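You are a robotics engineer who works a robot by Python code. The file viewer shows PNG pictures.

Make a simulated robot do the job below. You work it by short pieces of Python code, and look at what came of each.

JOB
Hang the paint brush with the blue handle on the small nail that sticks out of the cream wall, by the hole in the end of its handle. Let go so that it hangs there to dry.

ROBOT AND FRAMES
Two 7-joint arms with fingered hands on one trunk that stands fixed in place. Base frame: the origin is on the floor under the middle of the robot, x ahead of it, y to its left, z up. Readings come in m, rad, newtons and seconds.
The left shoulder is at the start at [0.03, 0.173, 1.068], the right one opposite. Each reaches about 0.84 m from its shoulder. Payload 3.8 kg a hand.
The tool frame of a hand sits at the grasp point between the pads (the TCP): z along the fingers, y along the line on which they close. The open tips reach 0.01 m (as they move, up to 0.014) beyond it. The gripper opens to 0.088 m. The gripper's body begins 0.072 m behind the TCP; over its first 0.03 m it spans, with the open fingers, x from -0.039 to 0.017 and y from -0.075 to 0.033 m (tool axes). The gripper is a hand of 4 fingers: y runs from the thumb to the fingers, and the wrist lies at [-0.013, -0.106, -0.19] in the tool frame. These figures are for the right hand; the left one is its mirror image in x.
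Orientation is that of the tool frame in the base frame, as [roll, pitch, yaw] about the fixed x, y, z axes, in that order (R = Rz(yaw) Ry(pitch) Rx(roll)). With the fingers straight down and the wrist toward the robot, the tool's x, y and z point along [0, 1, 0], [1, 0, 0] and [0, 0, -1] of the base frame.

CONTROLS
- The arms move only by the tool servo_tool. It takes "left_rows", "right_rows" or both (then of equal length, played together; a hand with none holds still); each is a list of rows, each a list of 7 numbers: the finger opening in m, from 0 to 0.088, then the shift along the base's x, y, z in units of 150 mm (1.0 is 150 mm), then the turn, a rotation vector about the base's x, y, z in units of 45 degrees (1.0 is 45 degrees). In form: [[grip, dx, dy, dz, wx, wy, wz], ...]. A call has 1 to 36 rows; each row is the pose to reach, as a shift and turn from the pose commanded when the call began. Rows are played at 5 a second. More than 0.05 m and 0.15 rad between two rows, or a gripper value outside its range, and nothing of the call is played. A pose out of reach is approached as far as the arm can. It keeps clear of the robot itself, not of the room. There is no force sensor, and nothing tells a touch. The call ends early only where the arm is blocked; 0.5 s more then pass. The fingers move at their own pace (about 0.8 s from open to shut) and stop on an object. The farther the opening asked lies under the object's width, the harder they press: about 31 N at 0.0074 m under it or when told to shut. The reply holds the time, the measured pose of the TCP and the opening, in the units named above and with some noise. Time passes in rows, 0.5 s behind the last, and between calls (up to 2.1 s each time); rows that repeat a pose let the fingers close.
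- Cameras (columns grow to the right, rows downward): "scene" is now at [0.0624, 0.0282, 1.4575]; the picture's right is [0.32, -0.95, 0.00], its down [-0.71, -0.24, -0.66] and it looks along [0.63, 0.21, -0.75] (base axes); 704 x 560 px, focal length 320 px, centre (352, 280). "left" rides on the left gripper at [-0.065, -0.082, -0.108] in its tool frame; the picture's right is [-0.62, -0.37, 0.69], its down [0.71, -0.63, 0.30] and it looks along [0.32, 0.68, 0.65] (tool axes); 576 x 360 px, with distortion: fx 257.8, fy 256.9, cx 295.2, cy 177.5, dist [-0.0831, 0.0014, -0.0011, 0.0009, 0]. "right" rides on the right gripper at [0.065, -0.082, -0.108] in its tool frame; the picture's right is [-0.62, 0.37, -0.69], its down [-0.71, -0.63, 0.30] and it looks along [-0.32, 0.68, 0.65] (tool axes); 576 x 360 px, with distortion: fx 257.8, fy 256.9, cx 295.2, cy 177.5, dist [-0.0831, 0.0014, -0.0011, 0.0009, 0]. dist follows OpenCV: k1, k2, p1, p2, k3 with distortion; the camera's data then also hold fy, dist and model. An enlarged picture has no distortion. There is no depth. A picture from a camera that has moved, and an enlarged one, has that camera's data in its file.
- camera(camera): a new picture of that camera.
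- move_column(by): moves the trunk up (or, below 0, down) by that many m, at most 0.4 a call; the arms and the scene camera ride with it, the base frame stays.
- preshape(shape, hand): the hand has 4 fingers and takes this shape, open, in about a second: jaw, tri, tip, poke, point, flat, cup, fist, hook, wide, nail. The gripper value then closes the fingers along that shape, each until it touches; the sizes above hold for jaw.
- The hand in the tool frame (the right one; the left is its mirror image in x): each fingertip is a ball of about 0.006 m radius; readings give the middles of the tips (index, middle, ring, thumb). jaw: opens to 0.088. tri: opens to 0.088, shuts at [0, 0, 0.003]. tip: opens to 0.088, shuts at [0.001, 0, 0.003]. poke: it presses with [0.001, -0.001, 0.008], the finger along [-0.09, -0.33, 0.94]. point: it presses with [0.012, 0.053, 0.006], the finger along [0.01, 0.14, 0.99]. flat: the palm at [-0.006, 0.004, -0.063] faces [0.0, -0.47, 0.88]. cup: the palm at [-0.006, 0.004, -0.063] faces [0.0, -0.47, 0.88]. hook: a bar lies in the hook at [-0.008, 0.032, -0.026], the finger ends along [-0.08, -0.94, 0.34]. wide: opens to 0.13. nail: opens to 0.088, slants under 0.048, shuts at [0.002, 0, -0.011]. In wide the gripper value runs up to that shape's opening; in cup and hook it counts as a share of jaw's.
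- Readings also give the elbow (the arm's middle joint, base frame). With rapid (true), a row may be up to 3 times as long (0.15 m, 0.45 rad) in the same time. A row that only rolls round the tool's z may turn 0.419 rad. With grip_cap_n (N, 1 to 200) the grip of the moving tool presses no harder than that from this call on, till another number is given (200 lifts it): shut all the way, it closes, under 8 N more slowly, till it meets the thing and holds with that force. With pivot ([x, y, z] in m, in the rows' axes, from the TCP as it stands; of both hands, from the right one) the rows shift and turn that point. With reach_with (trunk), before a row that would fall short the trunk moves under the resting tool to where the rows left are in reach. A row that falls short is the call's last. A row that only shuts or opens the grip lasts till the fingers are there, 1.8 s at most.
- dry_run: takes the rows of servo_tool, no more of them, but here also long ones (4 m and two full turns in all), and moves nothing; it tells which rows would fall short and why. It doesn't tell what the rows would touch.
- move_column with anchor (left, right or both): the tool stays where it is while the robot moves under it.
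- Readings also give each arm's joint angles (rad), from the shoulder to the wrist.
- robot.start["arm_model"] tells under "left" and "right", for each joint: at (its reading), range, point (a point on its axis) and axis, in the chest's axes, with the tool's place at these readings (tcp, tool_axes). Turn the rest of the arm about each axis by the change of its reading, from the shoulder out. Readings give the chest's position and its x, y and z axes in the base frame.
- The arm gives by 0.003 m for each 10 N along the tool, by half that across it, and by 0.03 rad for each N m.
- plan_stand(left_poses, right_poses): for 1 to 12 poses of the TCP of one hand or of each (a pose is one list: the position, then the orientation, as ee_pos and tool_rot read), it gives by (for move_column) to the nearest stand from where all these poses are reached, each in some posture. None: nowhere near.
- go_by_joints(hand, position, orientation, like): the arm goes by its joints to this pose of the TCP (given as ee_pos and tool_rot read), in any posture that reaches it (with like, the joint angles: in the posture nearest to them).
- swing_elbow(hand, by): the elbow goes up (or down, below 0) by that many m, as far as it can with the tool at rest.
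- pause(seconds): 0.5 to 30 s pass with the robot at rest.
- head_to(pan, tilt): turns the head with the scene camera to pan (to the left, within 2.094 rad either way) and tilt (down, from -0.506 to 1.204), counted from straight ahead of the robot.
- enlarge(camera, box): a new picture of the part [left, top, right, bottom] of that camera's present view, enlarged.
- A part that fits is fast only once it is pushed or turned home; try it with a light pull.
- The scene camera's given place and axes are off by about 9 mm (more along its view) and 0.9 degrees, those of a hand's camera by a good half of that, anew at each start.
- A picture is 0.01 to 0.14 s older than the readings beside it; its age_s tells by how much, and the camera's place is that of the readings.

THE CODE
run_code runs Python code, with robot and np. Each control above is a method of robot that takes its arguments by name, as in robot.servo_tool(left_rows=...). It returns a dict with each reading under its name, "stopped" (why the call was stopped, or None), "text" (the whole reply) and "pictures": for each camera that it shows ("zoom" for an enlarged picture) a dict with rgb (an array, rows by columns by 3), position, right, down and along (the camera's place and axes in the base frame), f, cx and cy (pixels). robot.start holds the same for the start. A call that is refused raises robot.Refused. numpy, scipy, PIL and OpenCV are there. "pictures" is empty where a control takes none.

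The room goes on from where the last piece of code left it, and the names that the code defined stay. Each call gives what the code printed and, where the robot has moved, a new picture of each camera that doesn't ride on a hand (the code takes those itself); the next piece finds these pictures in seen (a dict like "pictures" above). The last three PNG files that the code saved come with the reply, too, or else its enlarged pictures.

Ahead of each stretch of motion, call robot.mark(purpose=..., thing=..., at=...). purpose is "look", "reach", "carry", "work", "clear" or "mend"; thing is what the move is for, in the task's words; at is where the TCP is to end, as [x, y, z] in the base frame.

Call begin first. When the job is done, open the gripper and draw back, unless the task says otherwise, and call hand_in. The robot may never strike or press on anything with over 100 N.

Request:
begin()

```text
The code runs in /workdir/runs/start0.
time_s: 0.0
left_ee_pos: [0.4544, 0.2973, 1.1717]
left_tool_rot: [-3.141, 0.001, 1.572]
left_grip_width: 0.0877
left_shape: jaw
left_fingertips: [[-0.0055, 0.0484, 0.0018], [0.0082, 0.0505, 0.003], [0.0231, 0.0502, 0.0], [0.0001, -0.0499, 0.0012]]
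left_joint angles: [-0.016, -0.047, -0.098, 1.74, -0.328, 0.784, -0.047]
left_elbow: [0.0479, 0.2892, 1.3711]
right_ee_pos: [0.5052, -0.0826, 1.1938]
right_tool_rot: [3.141, 0.0, 1.573]
right_grip_width: 0.0874
right_shape: jaw
right_fingertips: [[0.005, 0.0492, 0.002], [-0.0092, 0.0498, 0.0029], [-0.0227, 0.0499, -0.0003], [-0.0003, -0.0497, 0.0004]]
right_joint angles: [-0.337, 0.253, 0.148, 1.553, -0.726, 0.97, 0.661]
right_elbow: [0.1382, -0.2386, 1.369]
trunk travel left (down, up): [-0.075, 0.515]
chest position: [0.0005, -0.0005, 1.0684]
chest axes: [[1.0, 0.0004, -0.0002], [-0.0004, 1.0, -0.0001], [0.0002, 0.0001, 1.0]]
head pan, tilt: [0.328, 0.846]
at 0 s; pictures: scene
```

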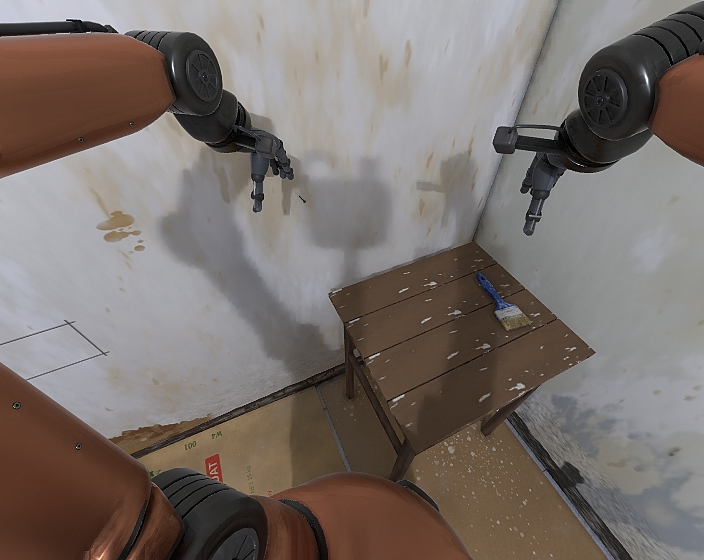

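```python
import numpy as np, json
from PIL import Image
s=robot.start
print({k:(v if k not in('pictures',) else None) for k,v in s.items() if k!='text'})
p=s['pictures']['scene']; print({k:v for k,v in p.items() if k!='rgb'})
z1=robot.enlarge(camera='scene',box=[450,250,560,350])
z2=robot.enlarge(camera='scene',box=[265,165,345,235])
for z in (z1,z2):
    print({k:v for k,v in z['pictures']['zoom'].items() if k!='rgb'}, z['pictures']['zoom']['rgb'].shape)
```

```text
{'stopped': None, 'time_s': 0.0, 'left_ee_pos': [0.4544, 0.2973, 1.1717], 'left_tool_rot': [-3.141, 0.001, 1.572], 'left_grip_width': 0.0877, 'left_shape': 'jaw', 'left_fingertips': [[-0.0055, 0.0484, 0.0018], [0.0082, 0.0505, 0.003], [0.0231, 0.0502, 0.0], [0.0001, -0.0499, 0.0012]], 'left_joint angles': [-0.016, -0.047, -0.098, 1.74, -0.328, 0.784, -0.047], 'left_elbow': [0.0479, 0.2892, 1.3711], 'right_ee_pos': [0.5052, -0.0826, 1.1938], 'right_tool_rot': [3.141, 0.0, 1.573], 'right_grip_width': 0.0874, 'right_shape': 'jaw', 'right_fingertips': [[0.005, 0.0492, 0.002], [-0.0092, 0.0498, 0.0029], [-0.0227, 0.0499, -0.0003], [-0.0003, -0.0497, 0.0004]], 'right_joint angles': [-0.337, 0.253, 0.148, 1.553, -0.726, 0.97, 0.661], 'right_elbow': [0.1382, -0.2386, 1.369], 'trunk travel left (down, up)': [-0.075, 0.515], 'chest position': [0.0005, -0.0005, 1.0684], 'chest axes': [[1.0, 0.0004, -0.0002], [-0.0004, 1.0, -0.0001], [0.0002, 0.0001, 1.0]], 'head pan, tilt': [0.328, 0.846], 'pictures': None, 'arm_model': {'left': {'at': [-0.01571, -0.04712, -0.09687, 1.73974, -0.32865, 0.7833, -0.04677], 'range': [[-2.25147, 2.25147], [-1.46608, 2.05949], [-2.56563, 2.56563], [0.03491, 2.56563], [-2.86234, 2.86234], [-2.00713, 2.00713], [-3.00197, 3.00197]], 'point': [[0.0298, 0.1191, -0.1483], [0.0298, 0.1734, 0.0003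], [0.0252, 0.2065, 0.091], [0.0499, 0.2873, 0.3033], [0.1484, 0.303, 0.3228], [0.3486, 0.3097, 0.2941], [0.3907, 0.3097, 0.2382]], 'axis': [[-0.0002, 0.3428, 0.9394], [0.0158, 0.9393, -0.3428], [0.0474, -0.3431, -0.9381], [-0.0809, 0.9347, -0.346], [-0.9894, -0.0333, 0.1414], [-0.0377, 0.9989, -0.0281], [-0.6021, -0.0002, 0.7984]], 'slides': [False, False, False, False, False, False, False], 'tcp': [0.4546, 0.2972, 0.1044], 'tool_axes': [[-0.0004, 1.0, 0.0], [1.0, 0.0004, 0.0003], [0.0003, 0.0, -1.0]]}, 'right': {'at': [-0.33632, 0.25272, 0.14783, 1.55264, -0.72571, 0.97075, 0.66183], 'range': [[-2.25147, 2.25147], [-1.46608, 2.05949], [-2.56563, 2.56563], [0.03491, 2.56563], [-2.86234, 2.86234], [-2.00713, 2.00713], [-3.00197, 3.00197]], 'point': [[0.0298, -0.1193, -0.1483], [0.0298, -0.1735, 0.0003], [0.0526, -0.1982, 0.091], [0.1362, -0.2374, 0.2999], [0.2258, -0.1985, 0.3276], [0.3998, -0.0958, 0.3157], [0.442, -0.0957, 0.2598]], 'axis': [[0.0002, 0.343, -0.9394], [-0.33, 0.8867, 0.3237], [0.2358, -0.2546, 0.9379], [-0.4611, 0.8202, 0.3386], [0.8596, 0.5076, -0.0589], [-0.491, 0.7887, -0.3699], [0.602, 0.0003, -0.7985]], 'slides': [False, False, False, False, False, False, False], 'tcp': [0.5058, -0.0831, 0.1259], 'tool_axes': [[-0.0004, 1.0, 0.0001], [1.0, 0.0004, 0.0002], [0.0002, 0.0001, -1.0]]}}}
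{'position': array([0.0624, 0.0282, 1.4575]), 'right': array([ 0.3231, -0.9464,  0.    ]), 'down': array([-0.7089, -0.2421, -0.6625]), 'along': array([ 0.6269,  0.214 , -0.7491]), 'f': 320.2, 'cx': 352.0, 'cy': 280.0, 'age_s': 0.052}
{'position': array([0.0624, 0.0282, 1.4575]), 'right': array([ 0.3231, -0.9464,  0.    ]), 'down': array([-0.7089, -0.2421, -0.6625]), 'along': array([ 0.6269,  0.214 , -0.7491]), 'f': 1793.4, 'cx': -504.8, 'cy': 168.0, 'age_s': 0.052} (560, 704, 3)
{'position': array([0.0624, 0.0282, 1.4575]), 'right': array([ 0.3231, -0.9464,  0.    ]), 'down': array([-0.7089, -0.2421, -0.6625]), 'along': array([ 0.6269,  0.214 , -0.7491]), 'f': 2562.0, 'cx': 728.0, 'cy': 920.0, 'age_s': 0.052} (560, 704, 3)
at 0 s; pictures: 002_zoom.png, 003_zoom.png
```

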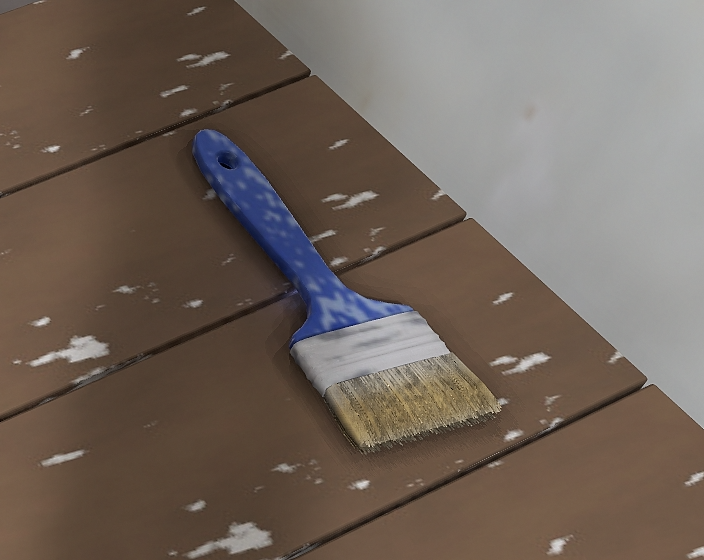

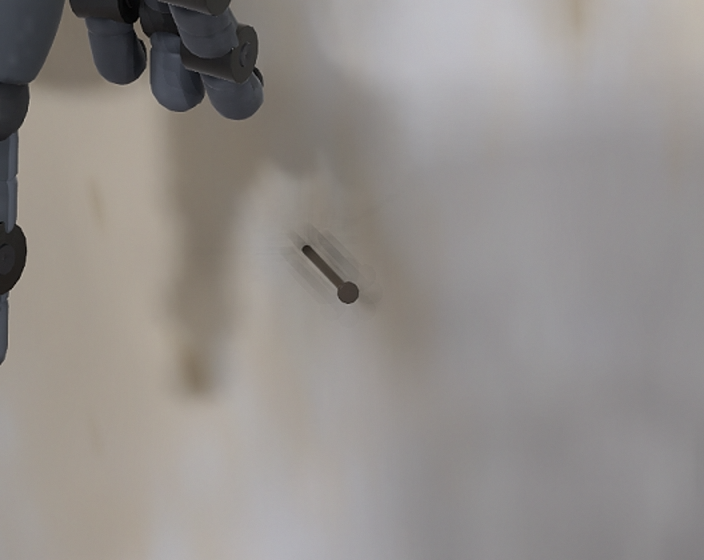

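```python
L0=robot.camera(camera='left'); R0=robot.camera(camera='right')
Image.fromarray(L0['pictures']['left']['rgb']).resize((1152,720)).save('l.png')
Image.fromarray(R0['pictures']['right']['rgb']).resize((1152,720)).save('r.png')
for z in (L0['pictures']['left'],R0['pictures']['right']):
    print({k:v for k,v in z.items() if k!='rgb'})
```

```text
{'position': array([0.3729, 0.2326, 1.2803]), 'right': array([-0.3672, -0.6213, -0.6923]), 'down': array([-0.6306,  0.7134, -0.3056]), 'along': array([ 0.6837,  0.3243, -0.6537]), 'f': 257.8, 'cx': 295.2, 'cy': 177.5, 'fy': 256.9, 'dist': array([-0.0831,  0.0014, -0.0011,  0.0009,  0.    ]), 'model': 'radial', 'age_s': 0.02}
{'position': array([ 0.4248, -0.019 ,  1.3021]), 'right': array([ 0.3698, -0.6192,  0.6927]), 'down': array([-0.6295, -0.7153, -0.3033]), 'along': array([ 0.6833, -0.324 , -0.6543]), 'f': 257.8, 'cx': 295.2, 'cy': 177.5, 'fy': 256.9, 'dist': array([-0.0831,  0.0014, -0.0011,  0.0009,  0.    ]), 'model': 'radial', 'age_s': 0.021}
at 0 s; pictures: l.png, r.png
```

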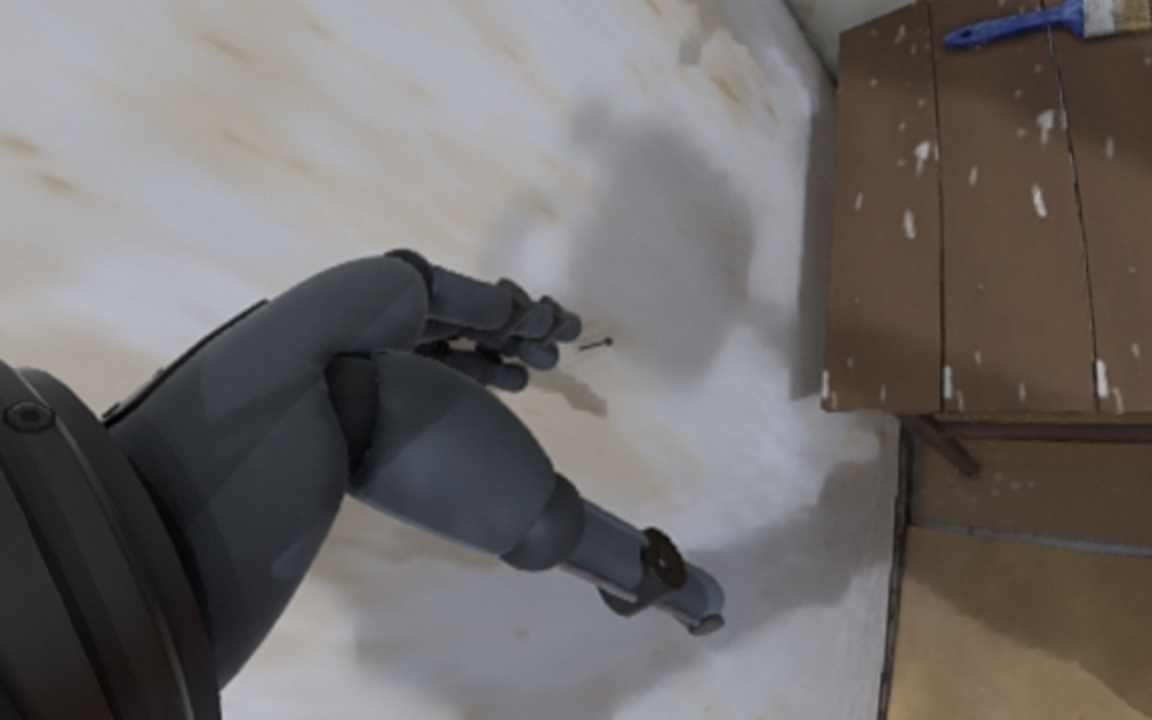

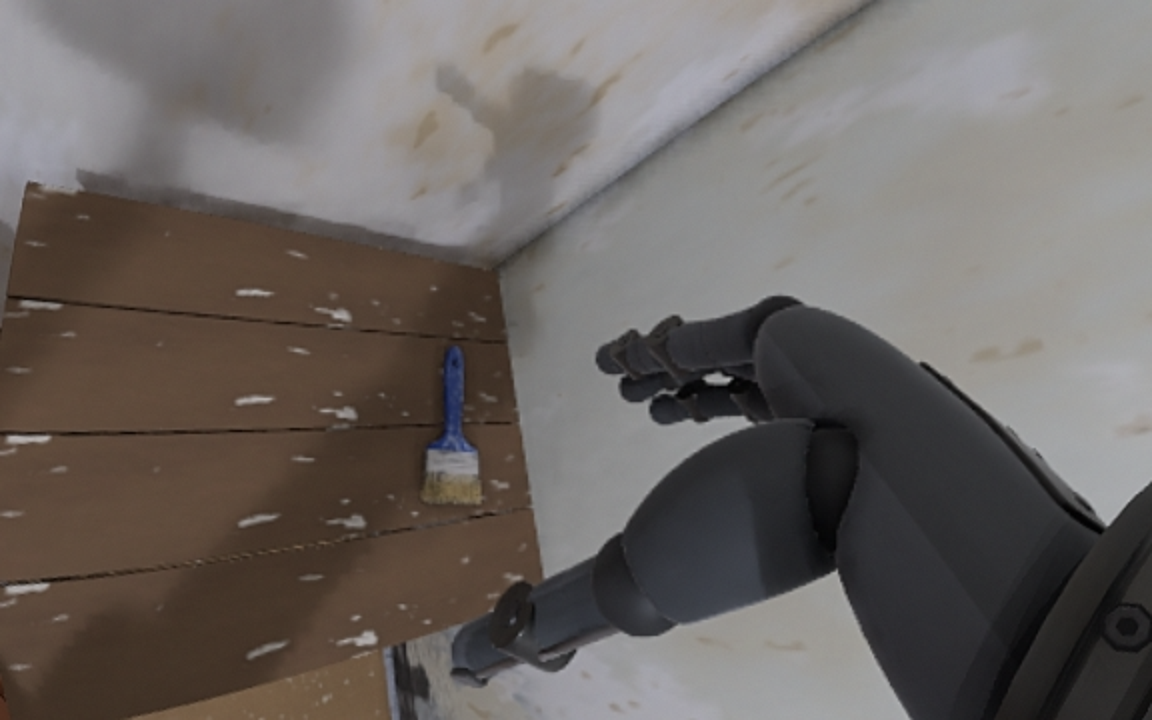

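```python
import cv2
from scipy.spatial.transform import Rotation as Rot
def ray(p,u,v):
    if p.get('dist') is not None and np.any(np.array(p['dist'])!=0):
        K=np.array([[p['f'],0,p['cx']],[0,p.get('fy',p['f']),p['cy']],[0,0,1]])
        x,y=cv2.undistortPoints(np.array([[[u,v]]],float),K,np.array(p['dist'],float))[0,0]
    else:
        x=(u-p['cx'])/p['f']; y=(v-p['cy'])/p.get('fy',p['f'])
    d=p['along']+x*p['right']+y*p['down']
    return np.array(p['position'],float), d/np.linalg.norm(d)
def proj(p,P):
    d=np.array(P)-p['position']; z=d@p['along']; x=d@p['right']/z; y=d@p['down']/z
    if p.get('dist') is not None and np.any(np.array(p['dist'])!=0):
        k1,k2,p1,p2,k3=p['dist']; r2=x*x+y*y; k=1+k1*r2+k2*r2*r2
        x,y=x*k+2*p1*x*y+p2*(r2+2*x*x), y*k+p1*(r2+2*y*y)+2*p2*x*y
    return np.array([p['cx']+p['f']*x,p['cy']+p.get('fy',p['f'])*y])
def tri(rays):
    A=np.zeros((3,3));b=np.zeros(3)
    for o,d in rays:
        M=np.eye(3)-np.outer(d,d);A+=M;b+=M@o
    P=np.linalg.solve(A,b)
    return P,[float(np.linalg.norm(np.cross(P-o,d))) for o,d in rays]
def onz(r,z):
    o,d=r; return o+d*(z-o[2])/d[2]
def Z(cam,box):
    z=robot.enlarge(camera=cam,box=box)['pictures']['zoom']; return z
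np.set_printoptions(precision=4,suppress=True)
S0=robot.start['pictures']['scene']
Sb0=z1['pictures']['zoom']; Sn0=z2['pictures']['zoom']
Ln0=Z('left',[265,150,335,194]); Rb0=Z('right',[150,160,310,260]); Lb0=Z('left',[465,0,576,60])
for z in (Ln0,Rb0,Lb0): print({k:v for k,v in z.items() if k!='rgb'},z['rgb'].shape)
```

```text
{'position': array([0.3729, 0.2326, 1.2803]), 'right': array([-0.3672, -0.6213, -0.6923]), 'down': array([-0.6306,  0.7134, -0.3056]), 'along': array([ 0.6837,  0.3243, -0.6537]), 'f': 2082.9, 'cx': 249.1, 'cy': 223.6, 'age_s': 0.02} (358, 576, 3)
{'position': array([ 0.4248, -0.019 ,  1.3021]), 'right': array([ 0.3698, -0.6192,  0.6927]), 'down': array([-0.6295, -0.7153, -0.3033]), 'along': array([ 0.6833, -0.324 , -0.6543]), 'f': 886.2, 'cx': 522.2, 'cy': 61.6, 'age_s': 0.021} (358, 576, 3)
{'position': array([0.3729, 0.2326, 1.2803]), 'right': array([-0.3672, -0.6213, -0.6923]), 'down': array([-0.6306,  0.7134, -0.3056]), 'along': array([ 0.6837,  0.3243, -0.6537]), 'f': 866.6, 'cx': -604.6, 'cy': 762.7, 'age_s': 0.02} (358, 576, 3)
at 0 s; pictures: 006_zoom.png, 007_zoom.png, 008_zoom.png
```

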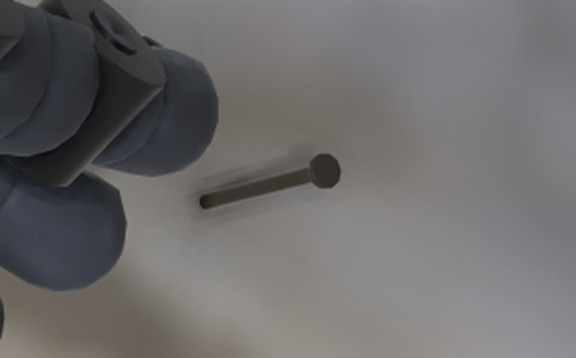

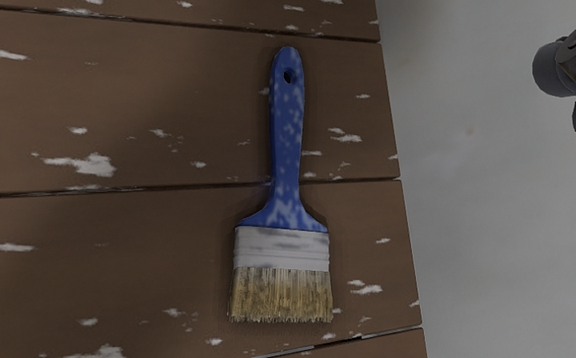

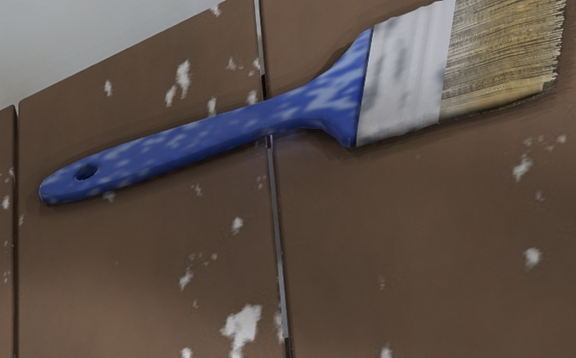

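```python
Lp=L0['pictures']['left'];Rp=R0['pictures']['right']
print('nail head',tri([ray(Sn0,348,292),ray(Ln0,325,171)]))
print('nail base',tri([ray(Sn0,305,248),ray(Ln0,203,202)]))
print('hole',tri([ray(Sb0,228,160),ray(Rb0,289,76),ray(Lb0,86,172)]))
print('hole SR',tri([ray(Sb0,228,160),ray(Rb0,289,76)]))
print('hole SL',tri([ray(Sb0,228,160),ray(Lb0,86,172)]))
print('hole RL',tri([ray(Rb0,289,76),ray(Lb0,86,172)]))
print('ferr top left',tri([ray(Sb0,295,343),ray(Rb0,237,227),ray(Lb0,358,135)]))
print('ferr top right',tri([ray(Sb0,415,310),ray(Rb0,327,232),ray(Lb0,372,29)]))
print('ferr bot left',tri([ray(Sb0,328,388),ray(Rb0,236,266),ray(Lb0,440,114)]))
print('table notch',tri([ray(Sb0,467,218),ray(Rb0,401,178)]))
print('table notch',tri([ray(Sb0,312,75),ray(Rb0,381,42),ray(Lb0,18,104)]))
print('table corner far right',tri([ray(S0,474,241),ray(Rp,498/2,268/2),ray(Lp,840/2,33/2)]))
print('table corner far left',tri([ray(S0,329,293),ray(Rp,27/2,182/2),ray(Lp,822/2,408/2)]))
```

```text
nail head (array([0.6657, 0.3566, 0.9903]), [0.003292906649105983, 0.0032929066491060176])
nail base (array([0.7141, 0.3972, 0.9667]), [0.0032007285219366314, 0.0032007285219365204])
hole (array([ 0.8389, -0.1444,  0.7027]), [0.004264973283748342, 0.003908286587183062, 0.007330282562066869])
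hole SR (array([ 0.8386, -0.1449,  0.6974]), [0.0017419904774179436, 0.0017419904774179209])
hole SL (array([ 0.8492, -0.1498,  0.6941]), [0.005179465731119012, 0.005179465731118879])
hole RL (array([ 0.831 , -0.1384,  0.7167]), [0.004800320475165401, 0.004800320475165327])
ferr top left (array([ 0.714 , -0.1853,  0.7069]), [0.003343496696963715, 0.004204931254028505, 0.007286211450078428])
ferr top right (array([ 0.7617, -0.2464,  0.7013]), [0.0033247725545046377, 0.0028577616016182404, 0.006017934396521177])
ferr bot left (array([ 0.6926, -0.2033,  0.7036]), [0.002950684607354366, 0.003415789852245452, 0.006033149262875887])
table notch (array([ 0.8661, -0.2861,  0.6691]), [0.00034619349271808433, 0.00034619349271812803])
table notch (array([ 0.9447, -0.1919,  0.6867]), [0.005428077393690097, 0.002847184809067688, 0.00664031076343352])
table corner far right (array([ 1.0241, -0.1006,  0.6981]), [0.008862265526406067, 0.006392598519391947, 0.006160165440786484])
table corner far left (array([0.6229, 0.2961, 0.7042]), [0.003731299702207396, 0.006106929603253708, 0.00803992375619417])
at 0 s; pictures: none, as the robot has not moved
```

```python
A=Z('scene',[110,330,400,560]); B=Z('scene',[310,180,620,430]); C=Z('scene',[225,110,325,220])
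for z in (A,B,C): print({k:v for k,v in z.items() if k in('f','cx','cy')},z['rgb'].shape)
```

```text
{'f': 777.4, 'cx': 587.5, 'cy': -119.7} (560, 704, 3)
{'f': 717.4, 'cx': 98.9, 'cy': 224.0} (560, 704, 3)
{'f': 1630.4, 'cx': 744.0, 'cy': 865.5} (560, 704, 3)
at 0 s; pictures: 009_zoom.png, 010_zoom.png, 011_zoom.png
```

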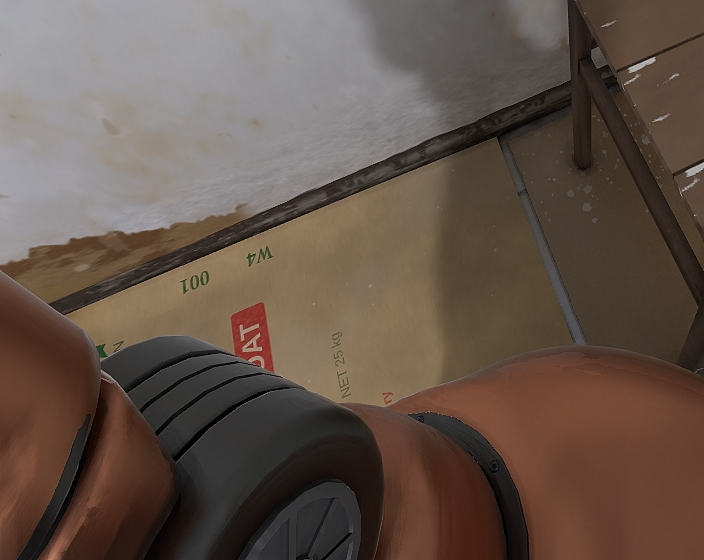

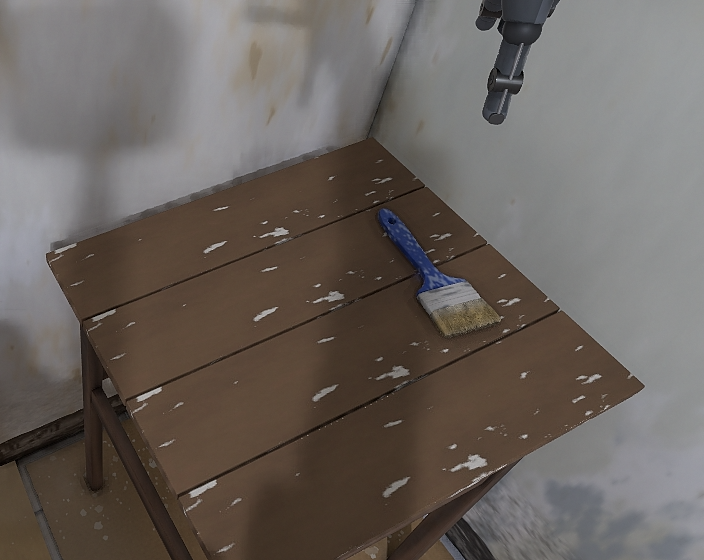

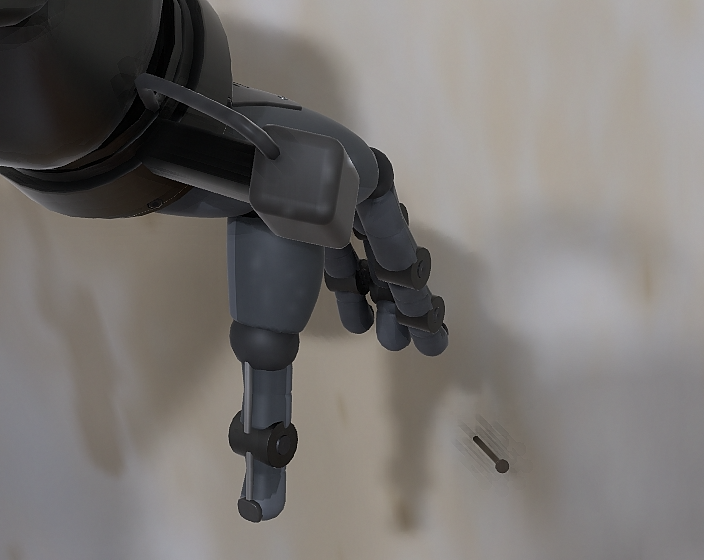

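```python
for uv in [(65,315),(290,220),(497,137),(570,106)]: print('skirt bottom',onz(ray(A,*uv),0))
for uv in [(50,303),(280,205),(490,115),(568,82)]: print('skirt top',onz(ray(A,*uv),0),onz(ray(A,*uv),0.06))
for uv in [(46,254),(372,138),(645,386)]: print('table',onz(ray(B,*uv),0.69))
def Rt(rpy): return Rot.from_euler('xyz',rpy).as_matrix()
for h,z in(('left',C),('right',B)):
    R=Rt(s[h+'_tool_rot']);P=np.array(s[h+'_ee_pos'])
    for t in s[h+'_fingertips']: print(h,proj(z,P+R@t))
for h,z in(('left',Ln0),('right',Rb0),('left',Lp),('right',Rp)):
    R=Rt(s[h+'_tool_rot']);P=np.array(s[h+'_ee_pos'])
    for t in s[h+'_fingertips']: print('handcam',h,proj(z,P+R@t))
```

```text
skirt bottom [0.0798 0.9587 0.    ]
skirt bottom [0.3339 0.6883 0.    ]
skirt bottom [0.5973 0.396  0.    ]
skirt bottom [0.703  0.2837 0.    ]
skirt top [0.0861 0.9961 0.    ] [0.0851 0.9563 0.06  ]
skirt top [0.3508 0.7205 0.    ] [0.339 0.692 0.06 ]
skirt top [0.6342 0.4269 0.    ] [0.6107 0.4104 0.06  ]
skirt top [0.7506 0.305  0.    ] [0.7223 0.2936 0.06  ]
table [0.629  0.2986 0.69  ]
table [ 1.0192 -0.1062  0.69  ]
table [ 0.6711 -0.451   0.69  ]
left [424.9561 313.6213]
left [391.6872 307.0004]
left [350.3501 291.979 ]
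left [261.3327 471.9674]
right [482.128    6.2208]
right [503.9584  10.6603]
right [527.6242   9.9236]
right [495.154   93.0416]
handcam left [155.8134 155.4145]
handcam left [ 65.1096 256.2887]
handcam left [-55.4859 364.8247]
handcam left [ 689.3124 1312.8797]
handcam right [560.4586  30.5584]
handcam right [599.4881  79.483 ]
handcam right [648.6845 119.8995]
handcam right [331.1619 528.3194]
handcam left [283.6577 169.0915]
handcam left [272.4491 181.526 ]
handcam left [257.6044 194.8662]
handcam left [348.284  308.1228]
handcam right [306.3292 168.5014]
handcam right [317.6729 182.679 ]
handcam right [331.9293 194.3607]
handcam right [241.2745 308.8752]
at 0 s; pictures: none, as the robot has not moved
```

```python
def projN(p,P):
    d=P-p['position']; z=d@p['along']; x=d@p['right']/z; y=d@p['down']/z
    if p.get('dist') is not None and np.any(np.array(p['dist'])!=0):
        k1,k2,p1,p2,k3=p['dist']; r2=x*x+y*y; k=1+k1*r2+k2*r2*r2
        x,y=x*k+2*p1*x*y+p2*(r2+2*x*x), y*k+p1*(r2+2*y*y)+2*p2*x*y
    return np.stack([p['cx']+p['f']*x,p['cy']+p.get('fy',p['f'])*y],-1)
def rect(p,O,ex,ey,w,h,res):
    a,b=np.meshgrid((np.arange(w)-w/2)*res,(np.arange(h)-h/2)*res)
    P=np.array(O)+a[...,None]*np.array(ex)+b[...,None]*np.array(ey)
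    uv=projN(p,P).astype(np.float32)
    return cv2.remap(p['rgb'],uv[...,0]-0.5,uv[...,1]-0.5,cv2.INTER_CUBIC)
Rb1=Z('right',[190,165,265,260])
yaw=np.radians(35);hd=np.array([np.cos(yaw),np.sin(yaw),0]);rt=np.array([np.sin(yaw),-np.cos(yaw),0])
ims=[rect(p,[0.775,-0.19,0.70],rt,-hd,340,700,0.0004) for p in (Sb0,Rb1,Lb0)]
Image.fromarray(np.hstack(ims)).save('top.png')
AM=s['arm_model']
def fk(h,q,chest):
    m=AM[h];R=np.eye(3);t=np.zeros(3);pts=[]
    for i in range(7):
        p=np.array(m['point'][i]);pts.append(R@p+t+chest)
        Ri=Rot.from_rotvec(np.array(m['axis'][i])/np.linalg.norm(m['axis'][i])*(q[i]-m['at'][i])).as_matrix()
        t=t+R@(p-Ri@p);R=R@Ri
    return R@np.array(m['tcp'])+t+chest,R@np.array(m['tool_axes']).T,pts
q0=np.array(s['right_joint angles'])
print(fk('right',q0,np.array(s['chest position'])))
# nail tilt assuming it lies in the vertical plane of the wall normal
for wy in (41,42.7,44.5):
  n=np.array([np.cos(np.radians(wy)),np.sin(np.radians(wy)),0]);tt=np.array([n[1],-n[0],0])
  for p,b,hh in ((Sn0,(305,248),(348,292)),(Ln0,(203,202),(325,171))):
    o,d=ray(p,*b);Bp=o+d*((np.array([0.65,0.361,0])-o)@n)/(d@n)
    o,d=ray(p,*hh);Hp=o+d*((Bp-o)@tt)/(d@tt)
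    v=Hp-Bp;print(wy,Bp,Hp,np.linalg.norm(v),np.degrees(np.arctan2(v[2],-v@n)))
```

```text
(array([ 0.5063, -0.0831,  1.1942]), array([[-0.0024,  1.    ,  0.0007],
       [ 1.    ,  0.0024, -0.0005],
       [-0.0005,  0.0007, -1.    ]]), [array([ 0.0303, -0.1198,  0.9201]), array([ 0.0303, -0.174 ,  1.0687]), array([ 0.0531, -0.1987,  1.1594]), array([ 0.1367, -0.2378,  1.3683]), array([ 0.2263, -0.1988,  1.396 ]), array([ 0.4002, -0.0959,  1.384 ]), array([ 0.4424, -0.0958,  1.3281])])
41 [0.6484 0.3629 1.0136] [0.609  0.3286 1.0315] 0.055202309966888026 18.901568054669866
41 [0.6483 0.363  1.0298] [0.612  0.3314 1.0465] 0.050924625408929294 19.087848239675292
42.7 [0.6483 0.3628 1.0137] [0.6146 0.3317 1.0271] 0.04787608557562264 16.350295195489206
42.7 [0.6482 0.3629 1.0299] [0.6157 0.333  1.0428] 0.046069187129947876 16.287007002121697
44.5 [0.6482 0.3628 1.0137] [0.6192 0.3342 1.0235] 0.04195014828349848 13.55938258098151
44.5 [0.6481 0.3629 1.03  ] [0.6191 0.3343 1.0395] 0.04186527789509839 13.216786334581537
at 0 s; pictures: top.png
```

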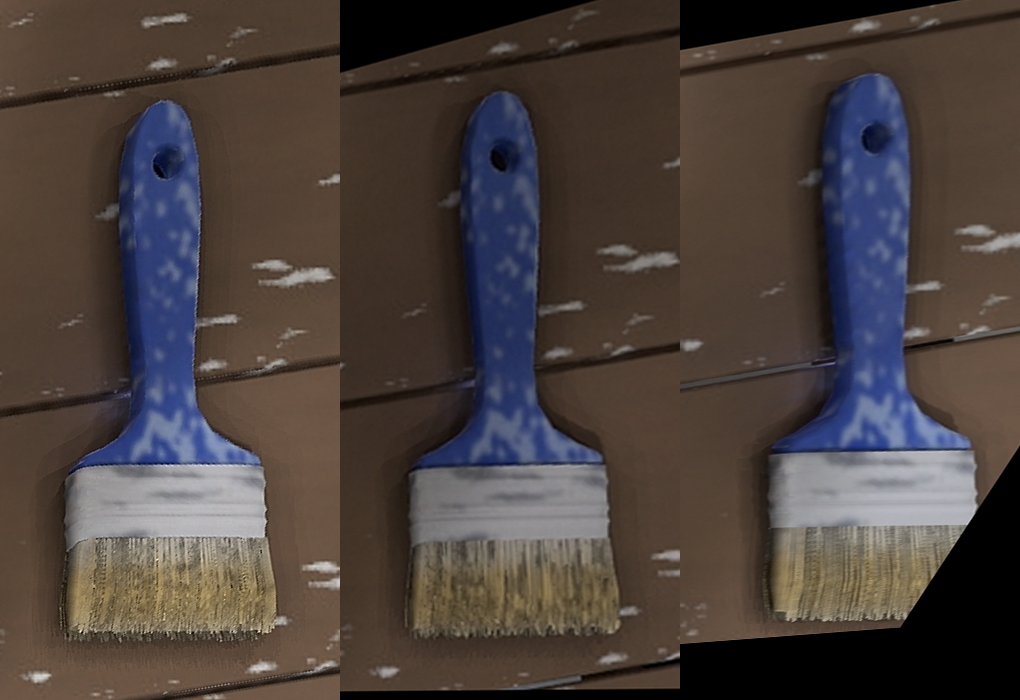

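```python
from scipy.optimize import least_squares
up=np.array([0,0,1.])
def rpy(R): return Rot.from_matrix(R).as_euler('xyz').tolist()
def graspR(yaw,th,roll=0):
    h=np.array([np.cos(yaw),np.sin(yaw),0]);y=np.array([np.sin(yaw),-np.cos(yaw),0])
    x=h*np.cos(th)+up*np.sin(th);z=np.cross(x,y)
    return Rot.from_rotvec(h*roll).as_matrix()@np.stack([x,y,z],1)
def ik(h,P,R,chest,qi):
    rg=np.array(AM[h]['range'])
    def f(q):
        p,r,_=fk(h,q,chest)
        return np.r_[(p-P)*100,Rot.from_matrix(r@R.T).as_rotvec()*20,(q-qi)*0.01]
    o=least_squares(f,np.clip(qi,rg[:,0]+.03,rg[:,1]-.03),bounds=(rg[:,0]+.02,rg[:,1]-.02))
    return o.x,np.linalg.norm(o.fun[:3])/100
wy=np.radians(43.5);n=np.array([np.cos(wy),np.sin(wy),0]);tt=np.array([n[1],-n[0],0])
NB=np.array([0.648,0.363,1.02]);al=np.radians(15);nd=-n*np.cos(al)+up*np.sin(al)
ch=np.array([0,0,1.0684-0.075])
hole=np.array([0.839,-0.144,0.693])
for th in (6,9,12,15):
    G=hole-0.132*hd;Rg=graspR(yaw,np.radians(th))
    q,e=ik('right',G,Rg,ch,q0);print('grasp',th,q,round(e,4))
    for be in (15,8,2):
        b=np.radians(be);bu=up*np.cos(b)+n*np.sin(b)
        Bw=np.stack([bu,tt,np.cross(bu,tt)],1);Bt=np.stack([hd,rt,-up],1)
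        Rh=Bw@Bt.T@Rg;Ph=NB+0.018*nd-0.132*bu
        q2,e=ik('right',Ph,Rh,ch,q);print('   hang',be,q2,round(e,4),robot.plan_stand(right_poses=[G.tolist()+rpy(Rg),Ph.tolist()+rpy(Rh)])['text'][:100])
```

```text
grasp 6 [ 0.0131  1.6459 -0.1492  0.2289 -0.8401  0.923   1.3549] 0.0003
   hang 15 [-0.8974  2.0395 -2.5456  0.182   0.9016  0.8207  2.982 ] 0.0253 by: None
   hang 8 [-0.8859  2.0395 -2.5456  0.2094  0.9172  0.7408  2.982 ] 0.0192 by: None
   hang 2 [-0.8769  2.0395 -2.5456  0.2347  0.9347  0.6724  2.982 ] 0.0184 by: None
grasp 9 [-0.0144  1.5072 -0.2122  0.5314 -0.8689  0.7607  1.5249] 0.0
   hang 15 [-0.8183  1.9303  1.1769  0.0549 -2.8423  0.8956  2.982 ] 0.0259 by: None
   hang 8 [-0.7993  1.9221  1.1758  0.0549 -2.8423  0.8246  2.982 ] 0.0203 by: None
   hang 2 [-0.7835  1.913   1.1801  0.0549 -2.8423  0.7645  2.982 ] 0.0185 by: None
grasp 12 [-0.0362  1.4539 -0.2753  0.6616 -0.8578  0.6504  1.6144] 0.0
   hang 15 [-0.8172  1.9269  1.1767  0.0549 -2.8423  0.8894  2.982 ] 0.0273 by: None
   hang 8 [-0.7979  1.9185  1.1773  0.0549 -2.8423  0.8177  2.982 ] 0.0223 by: None
   hang 2 [-1.1805  2.0395 -1.7574  0.7709  0.366   0.2781  2.982 ] 0.0217 by: None
grasp 15 [-0.0619  1.421  -0.3461  0.7576 -0.8338  0.5461  1.6876] 0.0
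solution.py:74: UserWarning: Gimbal lock detected. Setting third angle to zero since it is not possible to uniquely determine all angles.
   hang 15 [-0.8161  1.9235  1.1768  0.0549 -2.8423  0.8831  2.982 ] 0.0288 by: None
   hang 8 [-1.2516  2.0395 -1.6904  0.8849  0.3221  0.237   2.982 ] 0.0179 by: None
   hang 2 [-1.1946  2.0395 -1.7472  0.8074  0.3867  0.2405  2.982 ] 0.025 by: None
at 0 s; pictures: scene
```

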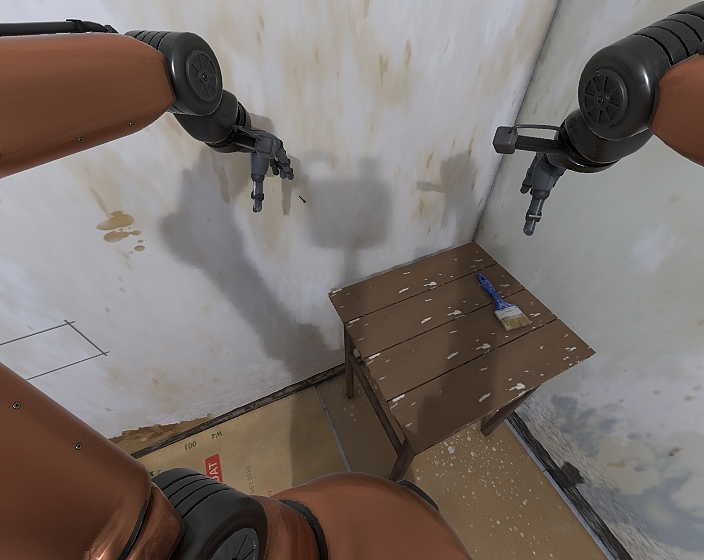

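```python
import warnings;warnings.filterwarnings('ignore')
def rod(a,t):
    K=np.array([[0,-a[2],a[1]],[a[2],0,-a[0]],[-a[1],a[0],0]]);return np.eye(3)+np.sin(t)*K+(1-np.cos(t))*K@K
MM={h:dict(p=np.array(AM[h]['point']),a=np.array(AM[h]['axis'])/np.linalg.norm(AM[h]['axis'],axis=1)[:,None],at=np.array(AM[h]['at']),tcp=np.array(AM[h]['tcp']),T=np.array(AM[h]['tool_axes']).T,rg=np.array(AM[h]['range'])) for h in('left','right')}
def fkj(h,q,chest):
    m=MM[h];R=np.eye(3);t=np.zeros(3);pts=[];ax=[]
    for i in range(7):
        p=m['p'][i];pts.append(R@p+t+chest);ax.append(R@m['a'][i])
        Ri=rod(m['a'][i],q[i]-m['at'][i]);t=t+R@(p-Ri@p);R=R@Ri
    P=R@m['tcp']+t+chest;pts=np.array(pts);ax=np.array(ax)
    return P,R@m['T'],pts,np.vstack([np.cross(ax,P-pts).T,ax.T])
def ik2(h,P,R,chest,q,it=80,mg=0.03):
    rg=MM[h]['rg'];lo=rg[:,0]+mg;hi=rg[:,1]-mg;q=np.clip(np.array(q,float),lo,hi);W=np.array([1,1,1,.3,.3,.3])
    for k in range(it):
        p,r,_,J=fkj(h,q,chest);e=np.r_[P-p,cv2.Rodrigues(R@r.T)[0].ravel()]*W
        if np.linalg.norm(e)<1e-4:break
        J=J*W[:,None];free=np.ones(7,bool)
        for _ in range(3):
            Jf=J*free;dq=Jf.T@np.linalg.solve(Jf@Jf.T+np.eye(6)*(1e-4+0.05*e@e),e)
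            bad=((q<=lo+1e-9)&(dq<0))|((q>=hi-1e-9)&(dq>0))
            if not bad.any():break
            free&=~bad
        q=np.clip(q+dq*min(1,0.4/max(abs(dq).max(),1e-9)),lo,hi)
    return q,np.linalg.norm(e)
rng=np.random.default_rng(0)
def ikall(h,P,R,chest,N=25):
    rg=MM[h]['rg'];o=[ik2(h,P,R,chest,rng.uniform(rg[:,0],rg[:,1])) for _ in range(N)]
    return sorted(o,key=lambda a:a[1])
print('upper',np.linalg.norm(MM['right']['p'][1]-MM['right']['p'][3]),np.linalg.norm(MM['right']['p'][5]-MM['right']['p'][3]))
Rg=graspR(yaw,np.radians(12));b=np.radians(15);bu=up*np.cos(b)+n*np.sin(b)
Bw=np.stack([bu,tt,np.cross(bu,tt)],1);Rh=Bw@Bt.T@Rg;Ph=NB+0.018*nd-0.132*bu
print(Ph,Ph+Rh@[-0.013,-0.106,-0.19],np.linalg.norm(Ph+Rh@[-0.013,-0.106,-0.19]-ch-MM['right']['p'][1]))
for q,e in ikall('right',Ph,Rh,ch,40)[:14]: print(q,round(e,4),fkj('right',q,ch)[2][3])
print(robot.plan_stand(right_poses=[Ph.tolist()+rpy(Rh)])['text'])
print(robot.plan_stand(right_poses=[G.tolist()+rpy(Rg)])['text'])
```

```text
upper 0.32429050248195673 0.29964171939167616
[0.6106 0.3275 0.8972] [0.3995 0.2733 0.8941] 0.5884394676127295
[-0.7149  1.5779  0.1989  0.9054  0.7216 -1.0867  0.6126] 0.0 [0.2684 0.0425 1.0331]
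[-1.2327  1.8329 -1.1014  0.9056  1.9171 -0.4854  0.827 ] 0.0 [0.1616 0.1228 0.9965]
[-1.281   1.9686 -1.3962  0.9067 -0.726   0.3562 -2.5261] 0.0 [0.1476 0.1272 0.9645]
[-0.3266  2.0123  1.4885  0.9054 -0.3538 -1.2051 -0.0587] 0.0 [ 0.2933 -0.0065  0.9054]
[-0.9777  1.6014 -0.3763  0.9055  1.1777 -0.8544  0.8131] 0.0 [0.2201 0.0845 1.0423]
[-1.288   2.0295 -1.525   0.9056  2.7024 -0.3206  0.4488] 0.0 [0.1444 0.1267 0.9498]
[-0.5784  1.6277  0.509   0.9064 -2.6682  1.1751 -2.6718] 0.0 [0.2883 0.0213 1.0124]
[-0.3263  2.0153  1.4948  0.9054 -0.359  -1.204  -0.062 ] 0.0 [ 0.2931 -0.0064  0.9047]
[-0.3305  1.9812  1.4226  0.9054 -0.2995 -1.2159 -0.0245] 0.0 [ 0.2961 -0.0071  0.9126]
[-0.4573  1.7241  0.8309  0.9054  0.2054 -1.2305  0.3016] 0.0 [0.3008 0.0042 0.9811]
[-0.327   2.0072  1.4776  0.9055 -0.3449 -1.207  -0.0532] 0.0 [ 0.2938 -0.0066  0.9065]
[-0.5016  1.6807  0.7034  0.9067 -2.8288  1.2137 -2.7714] 0.0 [0.2971 0.0101 0.9945]
[-0.3899  1.8156  1.0617  0.9057  0.0076 -1.2436  0.1735] 0.0 [ 0.3034 -0.0039  0.9547]
[-0.6607  1.5913  0.3182  0.9069 -2.5147  1.1245 -2.581 ] 0.0 [0.2769 0.0339 1.0266]
by: None
by: None
at 0 s; pictures: scene
```

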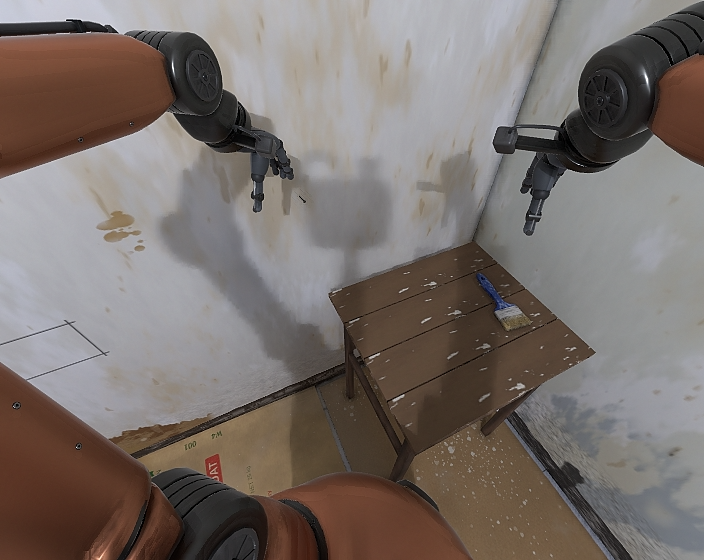

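```python
Pc=np.array(s['right_ee_pos']);Rc=Rt(s['right_tool_rot'])
def row(g,P,R,P0,R0): return [g]+((P-P0)/0.15).tolist()+(Rot.from_matrix(R@R0.T).as_rotvec()/(np.pi/4)).tolist()
print(robot.dry_run(right_rows=[row(.088,G+up*.1,Rg,Pc,Rc),row(.088,G,Rg,Pc,Rc)])['text'])
print('---')
print(robot.dry_run(right_rows=[row(.088,G+up*.175,Rg,Pc,Rc),row(.088,G+up*.075,Rg,Pc,Rc)])['text'])
print('---')
print(robot.dry_run(right_rows=[row(.088,G+up*.175,Rg,Pc,Rc),row(.088,Ph+up*.075-n*.1,Rh,Pc,Rc),row(.088,Ph+up*.075,Rh,Pc,Rc)])['text'])
for dz in (0.01,0.02,0.04,0.075):
    print(dz,robot.plan_stand(right_poses=[(G+up*dz).tolist()+rpy(Rg)])['text'],robot.plan_stand(right_poses=[(Ph+up*dz).tolist()+rpy(Rh)])['text'])
```

```text
right hand would fall short: row 2 (row 2: the arm is stretched; short by 0.012 m and 0.0 rad; the last pose is in reach with the trunk moved by -0.05 m; with reach_with the robot looks for a place from which the rows are in reach)
right fingertips at the last pose, as now bent (base frame): [[0.764, -0.257, 0.692], [0.754, -0.266, 0.688], [0.742, -0.274, 0.688], [0.703, -0.179, 0.692]]
---
every row is in reach
right fingertips at the last pose, as now bent (base frame): [[0.764, -0.257, 0.767], [0.754, -0.266, 0.763], [0.742, -0.274, 0.763], [0.703, -0.179, 0.767]]
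---
every row is in reach
right fingertips at the last pose, as now bent (base frame): [[0.647, 0.293, 0.977], [0.648, 0.293, 0.963], [0.645, 0.29, 0.949], [0.578, 0.364, 0.972]]
0.01 by: None by: None
0.02 by: None by: None
0.04 by: None by: None
0.075 by: None by: 0.0
at 0 s; pictures: scene
```

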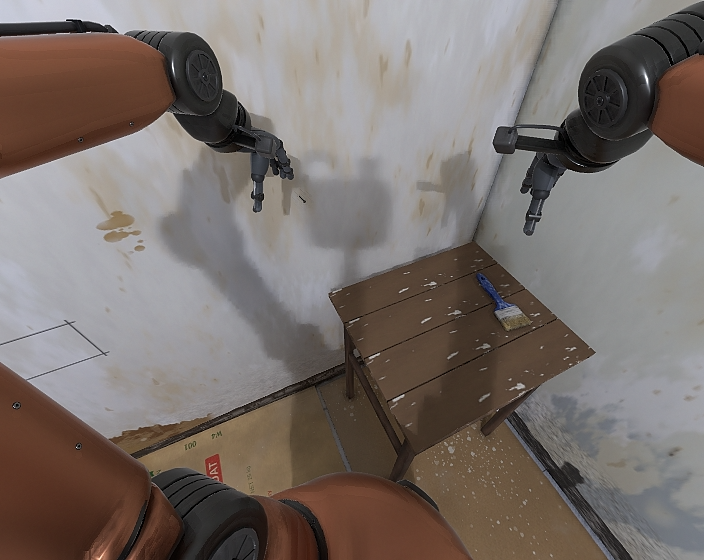

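```python
def tiles(cam,box=None,nx=3,ny=3):
    W,H=(704,560) if cam=='scene' else (576,360)
    if box is None: box=[0,0,W,H]
    xs=np.linspace(box[0],box[2],nx+1);ys=np.linspace(box[1],box[3],ny+1);T=[]
    for i in range(nx):
        for j in range(ny):
            T.append(Z(cam,[int(max(0,xs[i]-6)),int(max(0,ys[j]-6)),int(min(W,xs[i+1]+6)),int(min(H,ys[j+1]+6))]))
    return T
def rectT(T,O,ex,ey,w,h,res):
    a,b=np.meshgrid((np.arange(w)-w/2)*res,(np.arange(h)-h/2)*res)
    P=np.array(O)+a[...,None]*np.array(ex)+b[...,None]*np.array(ey)
    out=np.zeros((h,w,3),np.uint8);best=np.zeros((h,w))
    for p in T:
        uv=projN(p,P).astype(np.float32);H,W=p['rgb'].shape[:2]
        m=np.minimum(np.minimum(uv[...,0],W-uv[...,0]),np.minimum(uv[...,1],H-uv[...,1]))*(((P-p['position'])@p['along'])>0)
        im=cv2.remap(p['rgb'],uv[...,0]-0.5,uv[...,1]-0.5,cv2.INTER_CUBIC)
        k=m>best;out[k]=im[k];best[k]=m[k]
    return out
V={}
V['R0']=tiles('right',[0,0,330,360],2,4)
V['L0']=tiles('left',None,3,3)
V['S0']=tiles('scene',[250,120,610,460],3,3)
ims=[rectT(V[k],[0.66,-0.07,0.685],tt,-n,620,620,0.001) for k in ('S0','R0','L0')]
Image.fromarray(np.hstack(ims)).save('top.png')
```

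```text
at 0 s; pictures: top.png
```

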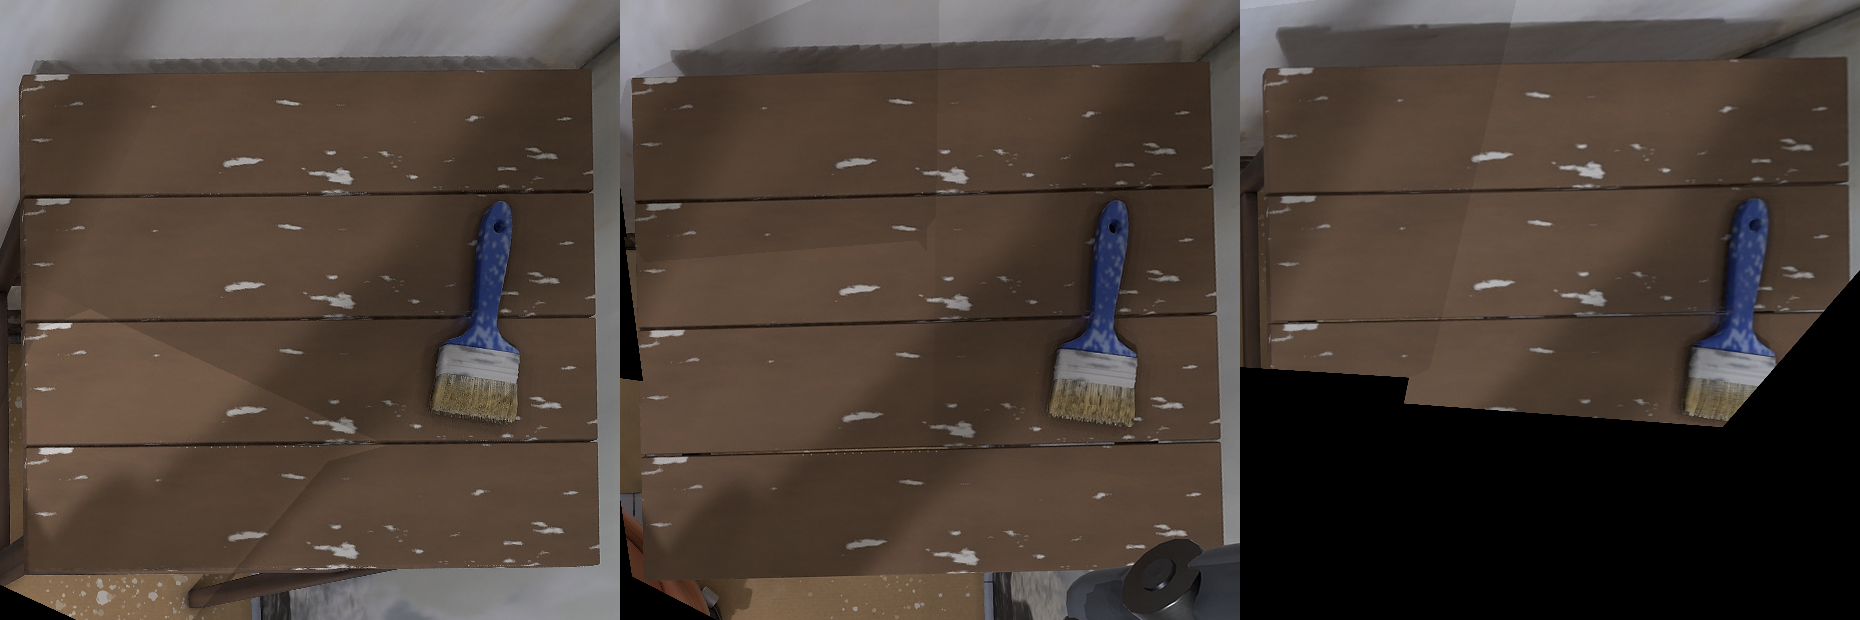

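```python
robot.mark(purpose='reach',thing='paint brush with the blue handle',at=[0.505,-0.083,1.119])
r=robot.move_column(by=-0.075,anchor='left');print(r['text'])
st=r
V['R1']=tiles('right',[0,0,330,360],2,4)
V['L1']=tiles('left',None,3,3)
V['S1']=tiles('scene',[250,90,640,450],3,3)
Sn1=Z('scene',[265,135,345,215]);Ln1=Z('left',[265,150,335,194])
Image.fromarray(Sn1['rgb']).save('a.png');Image.fromarray(Ln1['rgb']).save('b.png')
```

```text
time_s: 1.8
left_ee_pos: [0.4541, 0.2974, 1.1722]
left_tool_rot: [-3.141, 0.001, 1.572]
left_grip_width: 0.0877
left_shape: jaw
left_fingertips: [[-0.0055, 0.0484, 0.0018], [0.0082, 0.0505, 0.003], [0.0231, 0.0502, 0.0], [0.0001, -0.0499, 0.0012]]
left_joint angles: [-0.049, -0.028, -0.056, 1.489, -0.323, 1.026, -0.051]
left_elbow: [0.0562, 0.2851, 1.2985]
right_ee_pos: [0.5053, -0.0832, 1.1184]
right_tool_rot: [3.141, 0.0, 1.574]
right_grip_width: 0.0874
right_shape: jaw
right_fingertips: [[0.005, 0.0492, 0.002], [-0.0092, 0.0498, 0.0029], [-0.0227, 0.0499, -0.0003], [-0.0003, -0.0497, 0.0004]]
right_joint angles: [-0.332, 0.251, 0.152, 1.562, -0.73, 0.963, 0.667]
right_elbow: [0.1359, -0.2376, 1.2949]
trunk travel left (down, up): [0.0, 0.59]
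chest position: [0.0002, 0.0007, 0.9957]
chest axes: [[1.0, 0.0, -0.0002], [0.0, 1.0, -0.0001], [0.0002, 0.0001, 1.0]]
head pan, tilt: [0.328, 0.846]
at 2 s; pictures: scene, a.png, b.png
```

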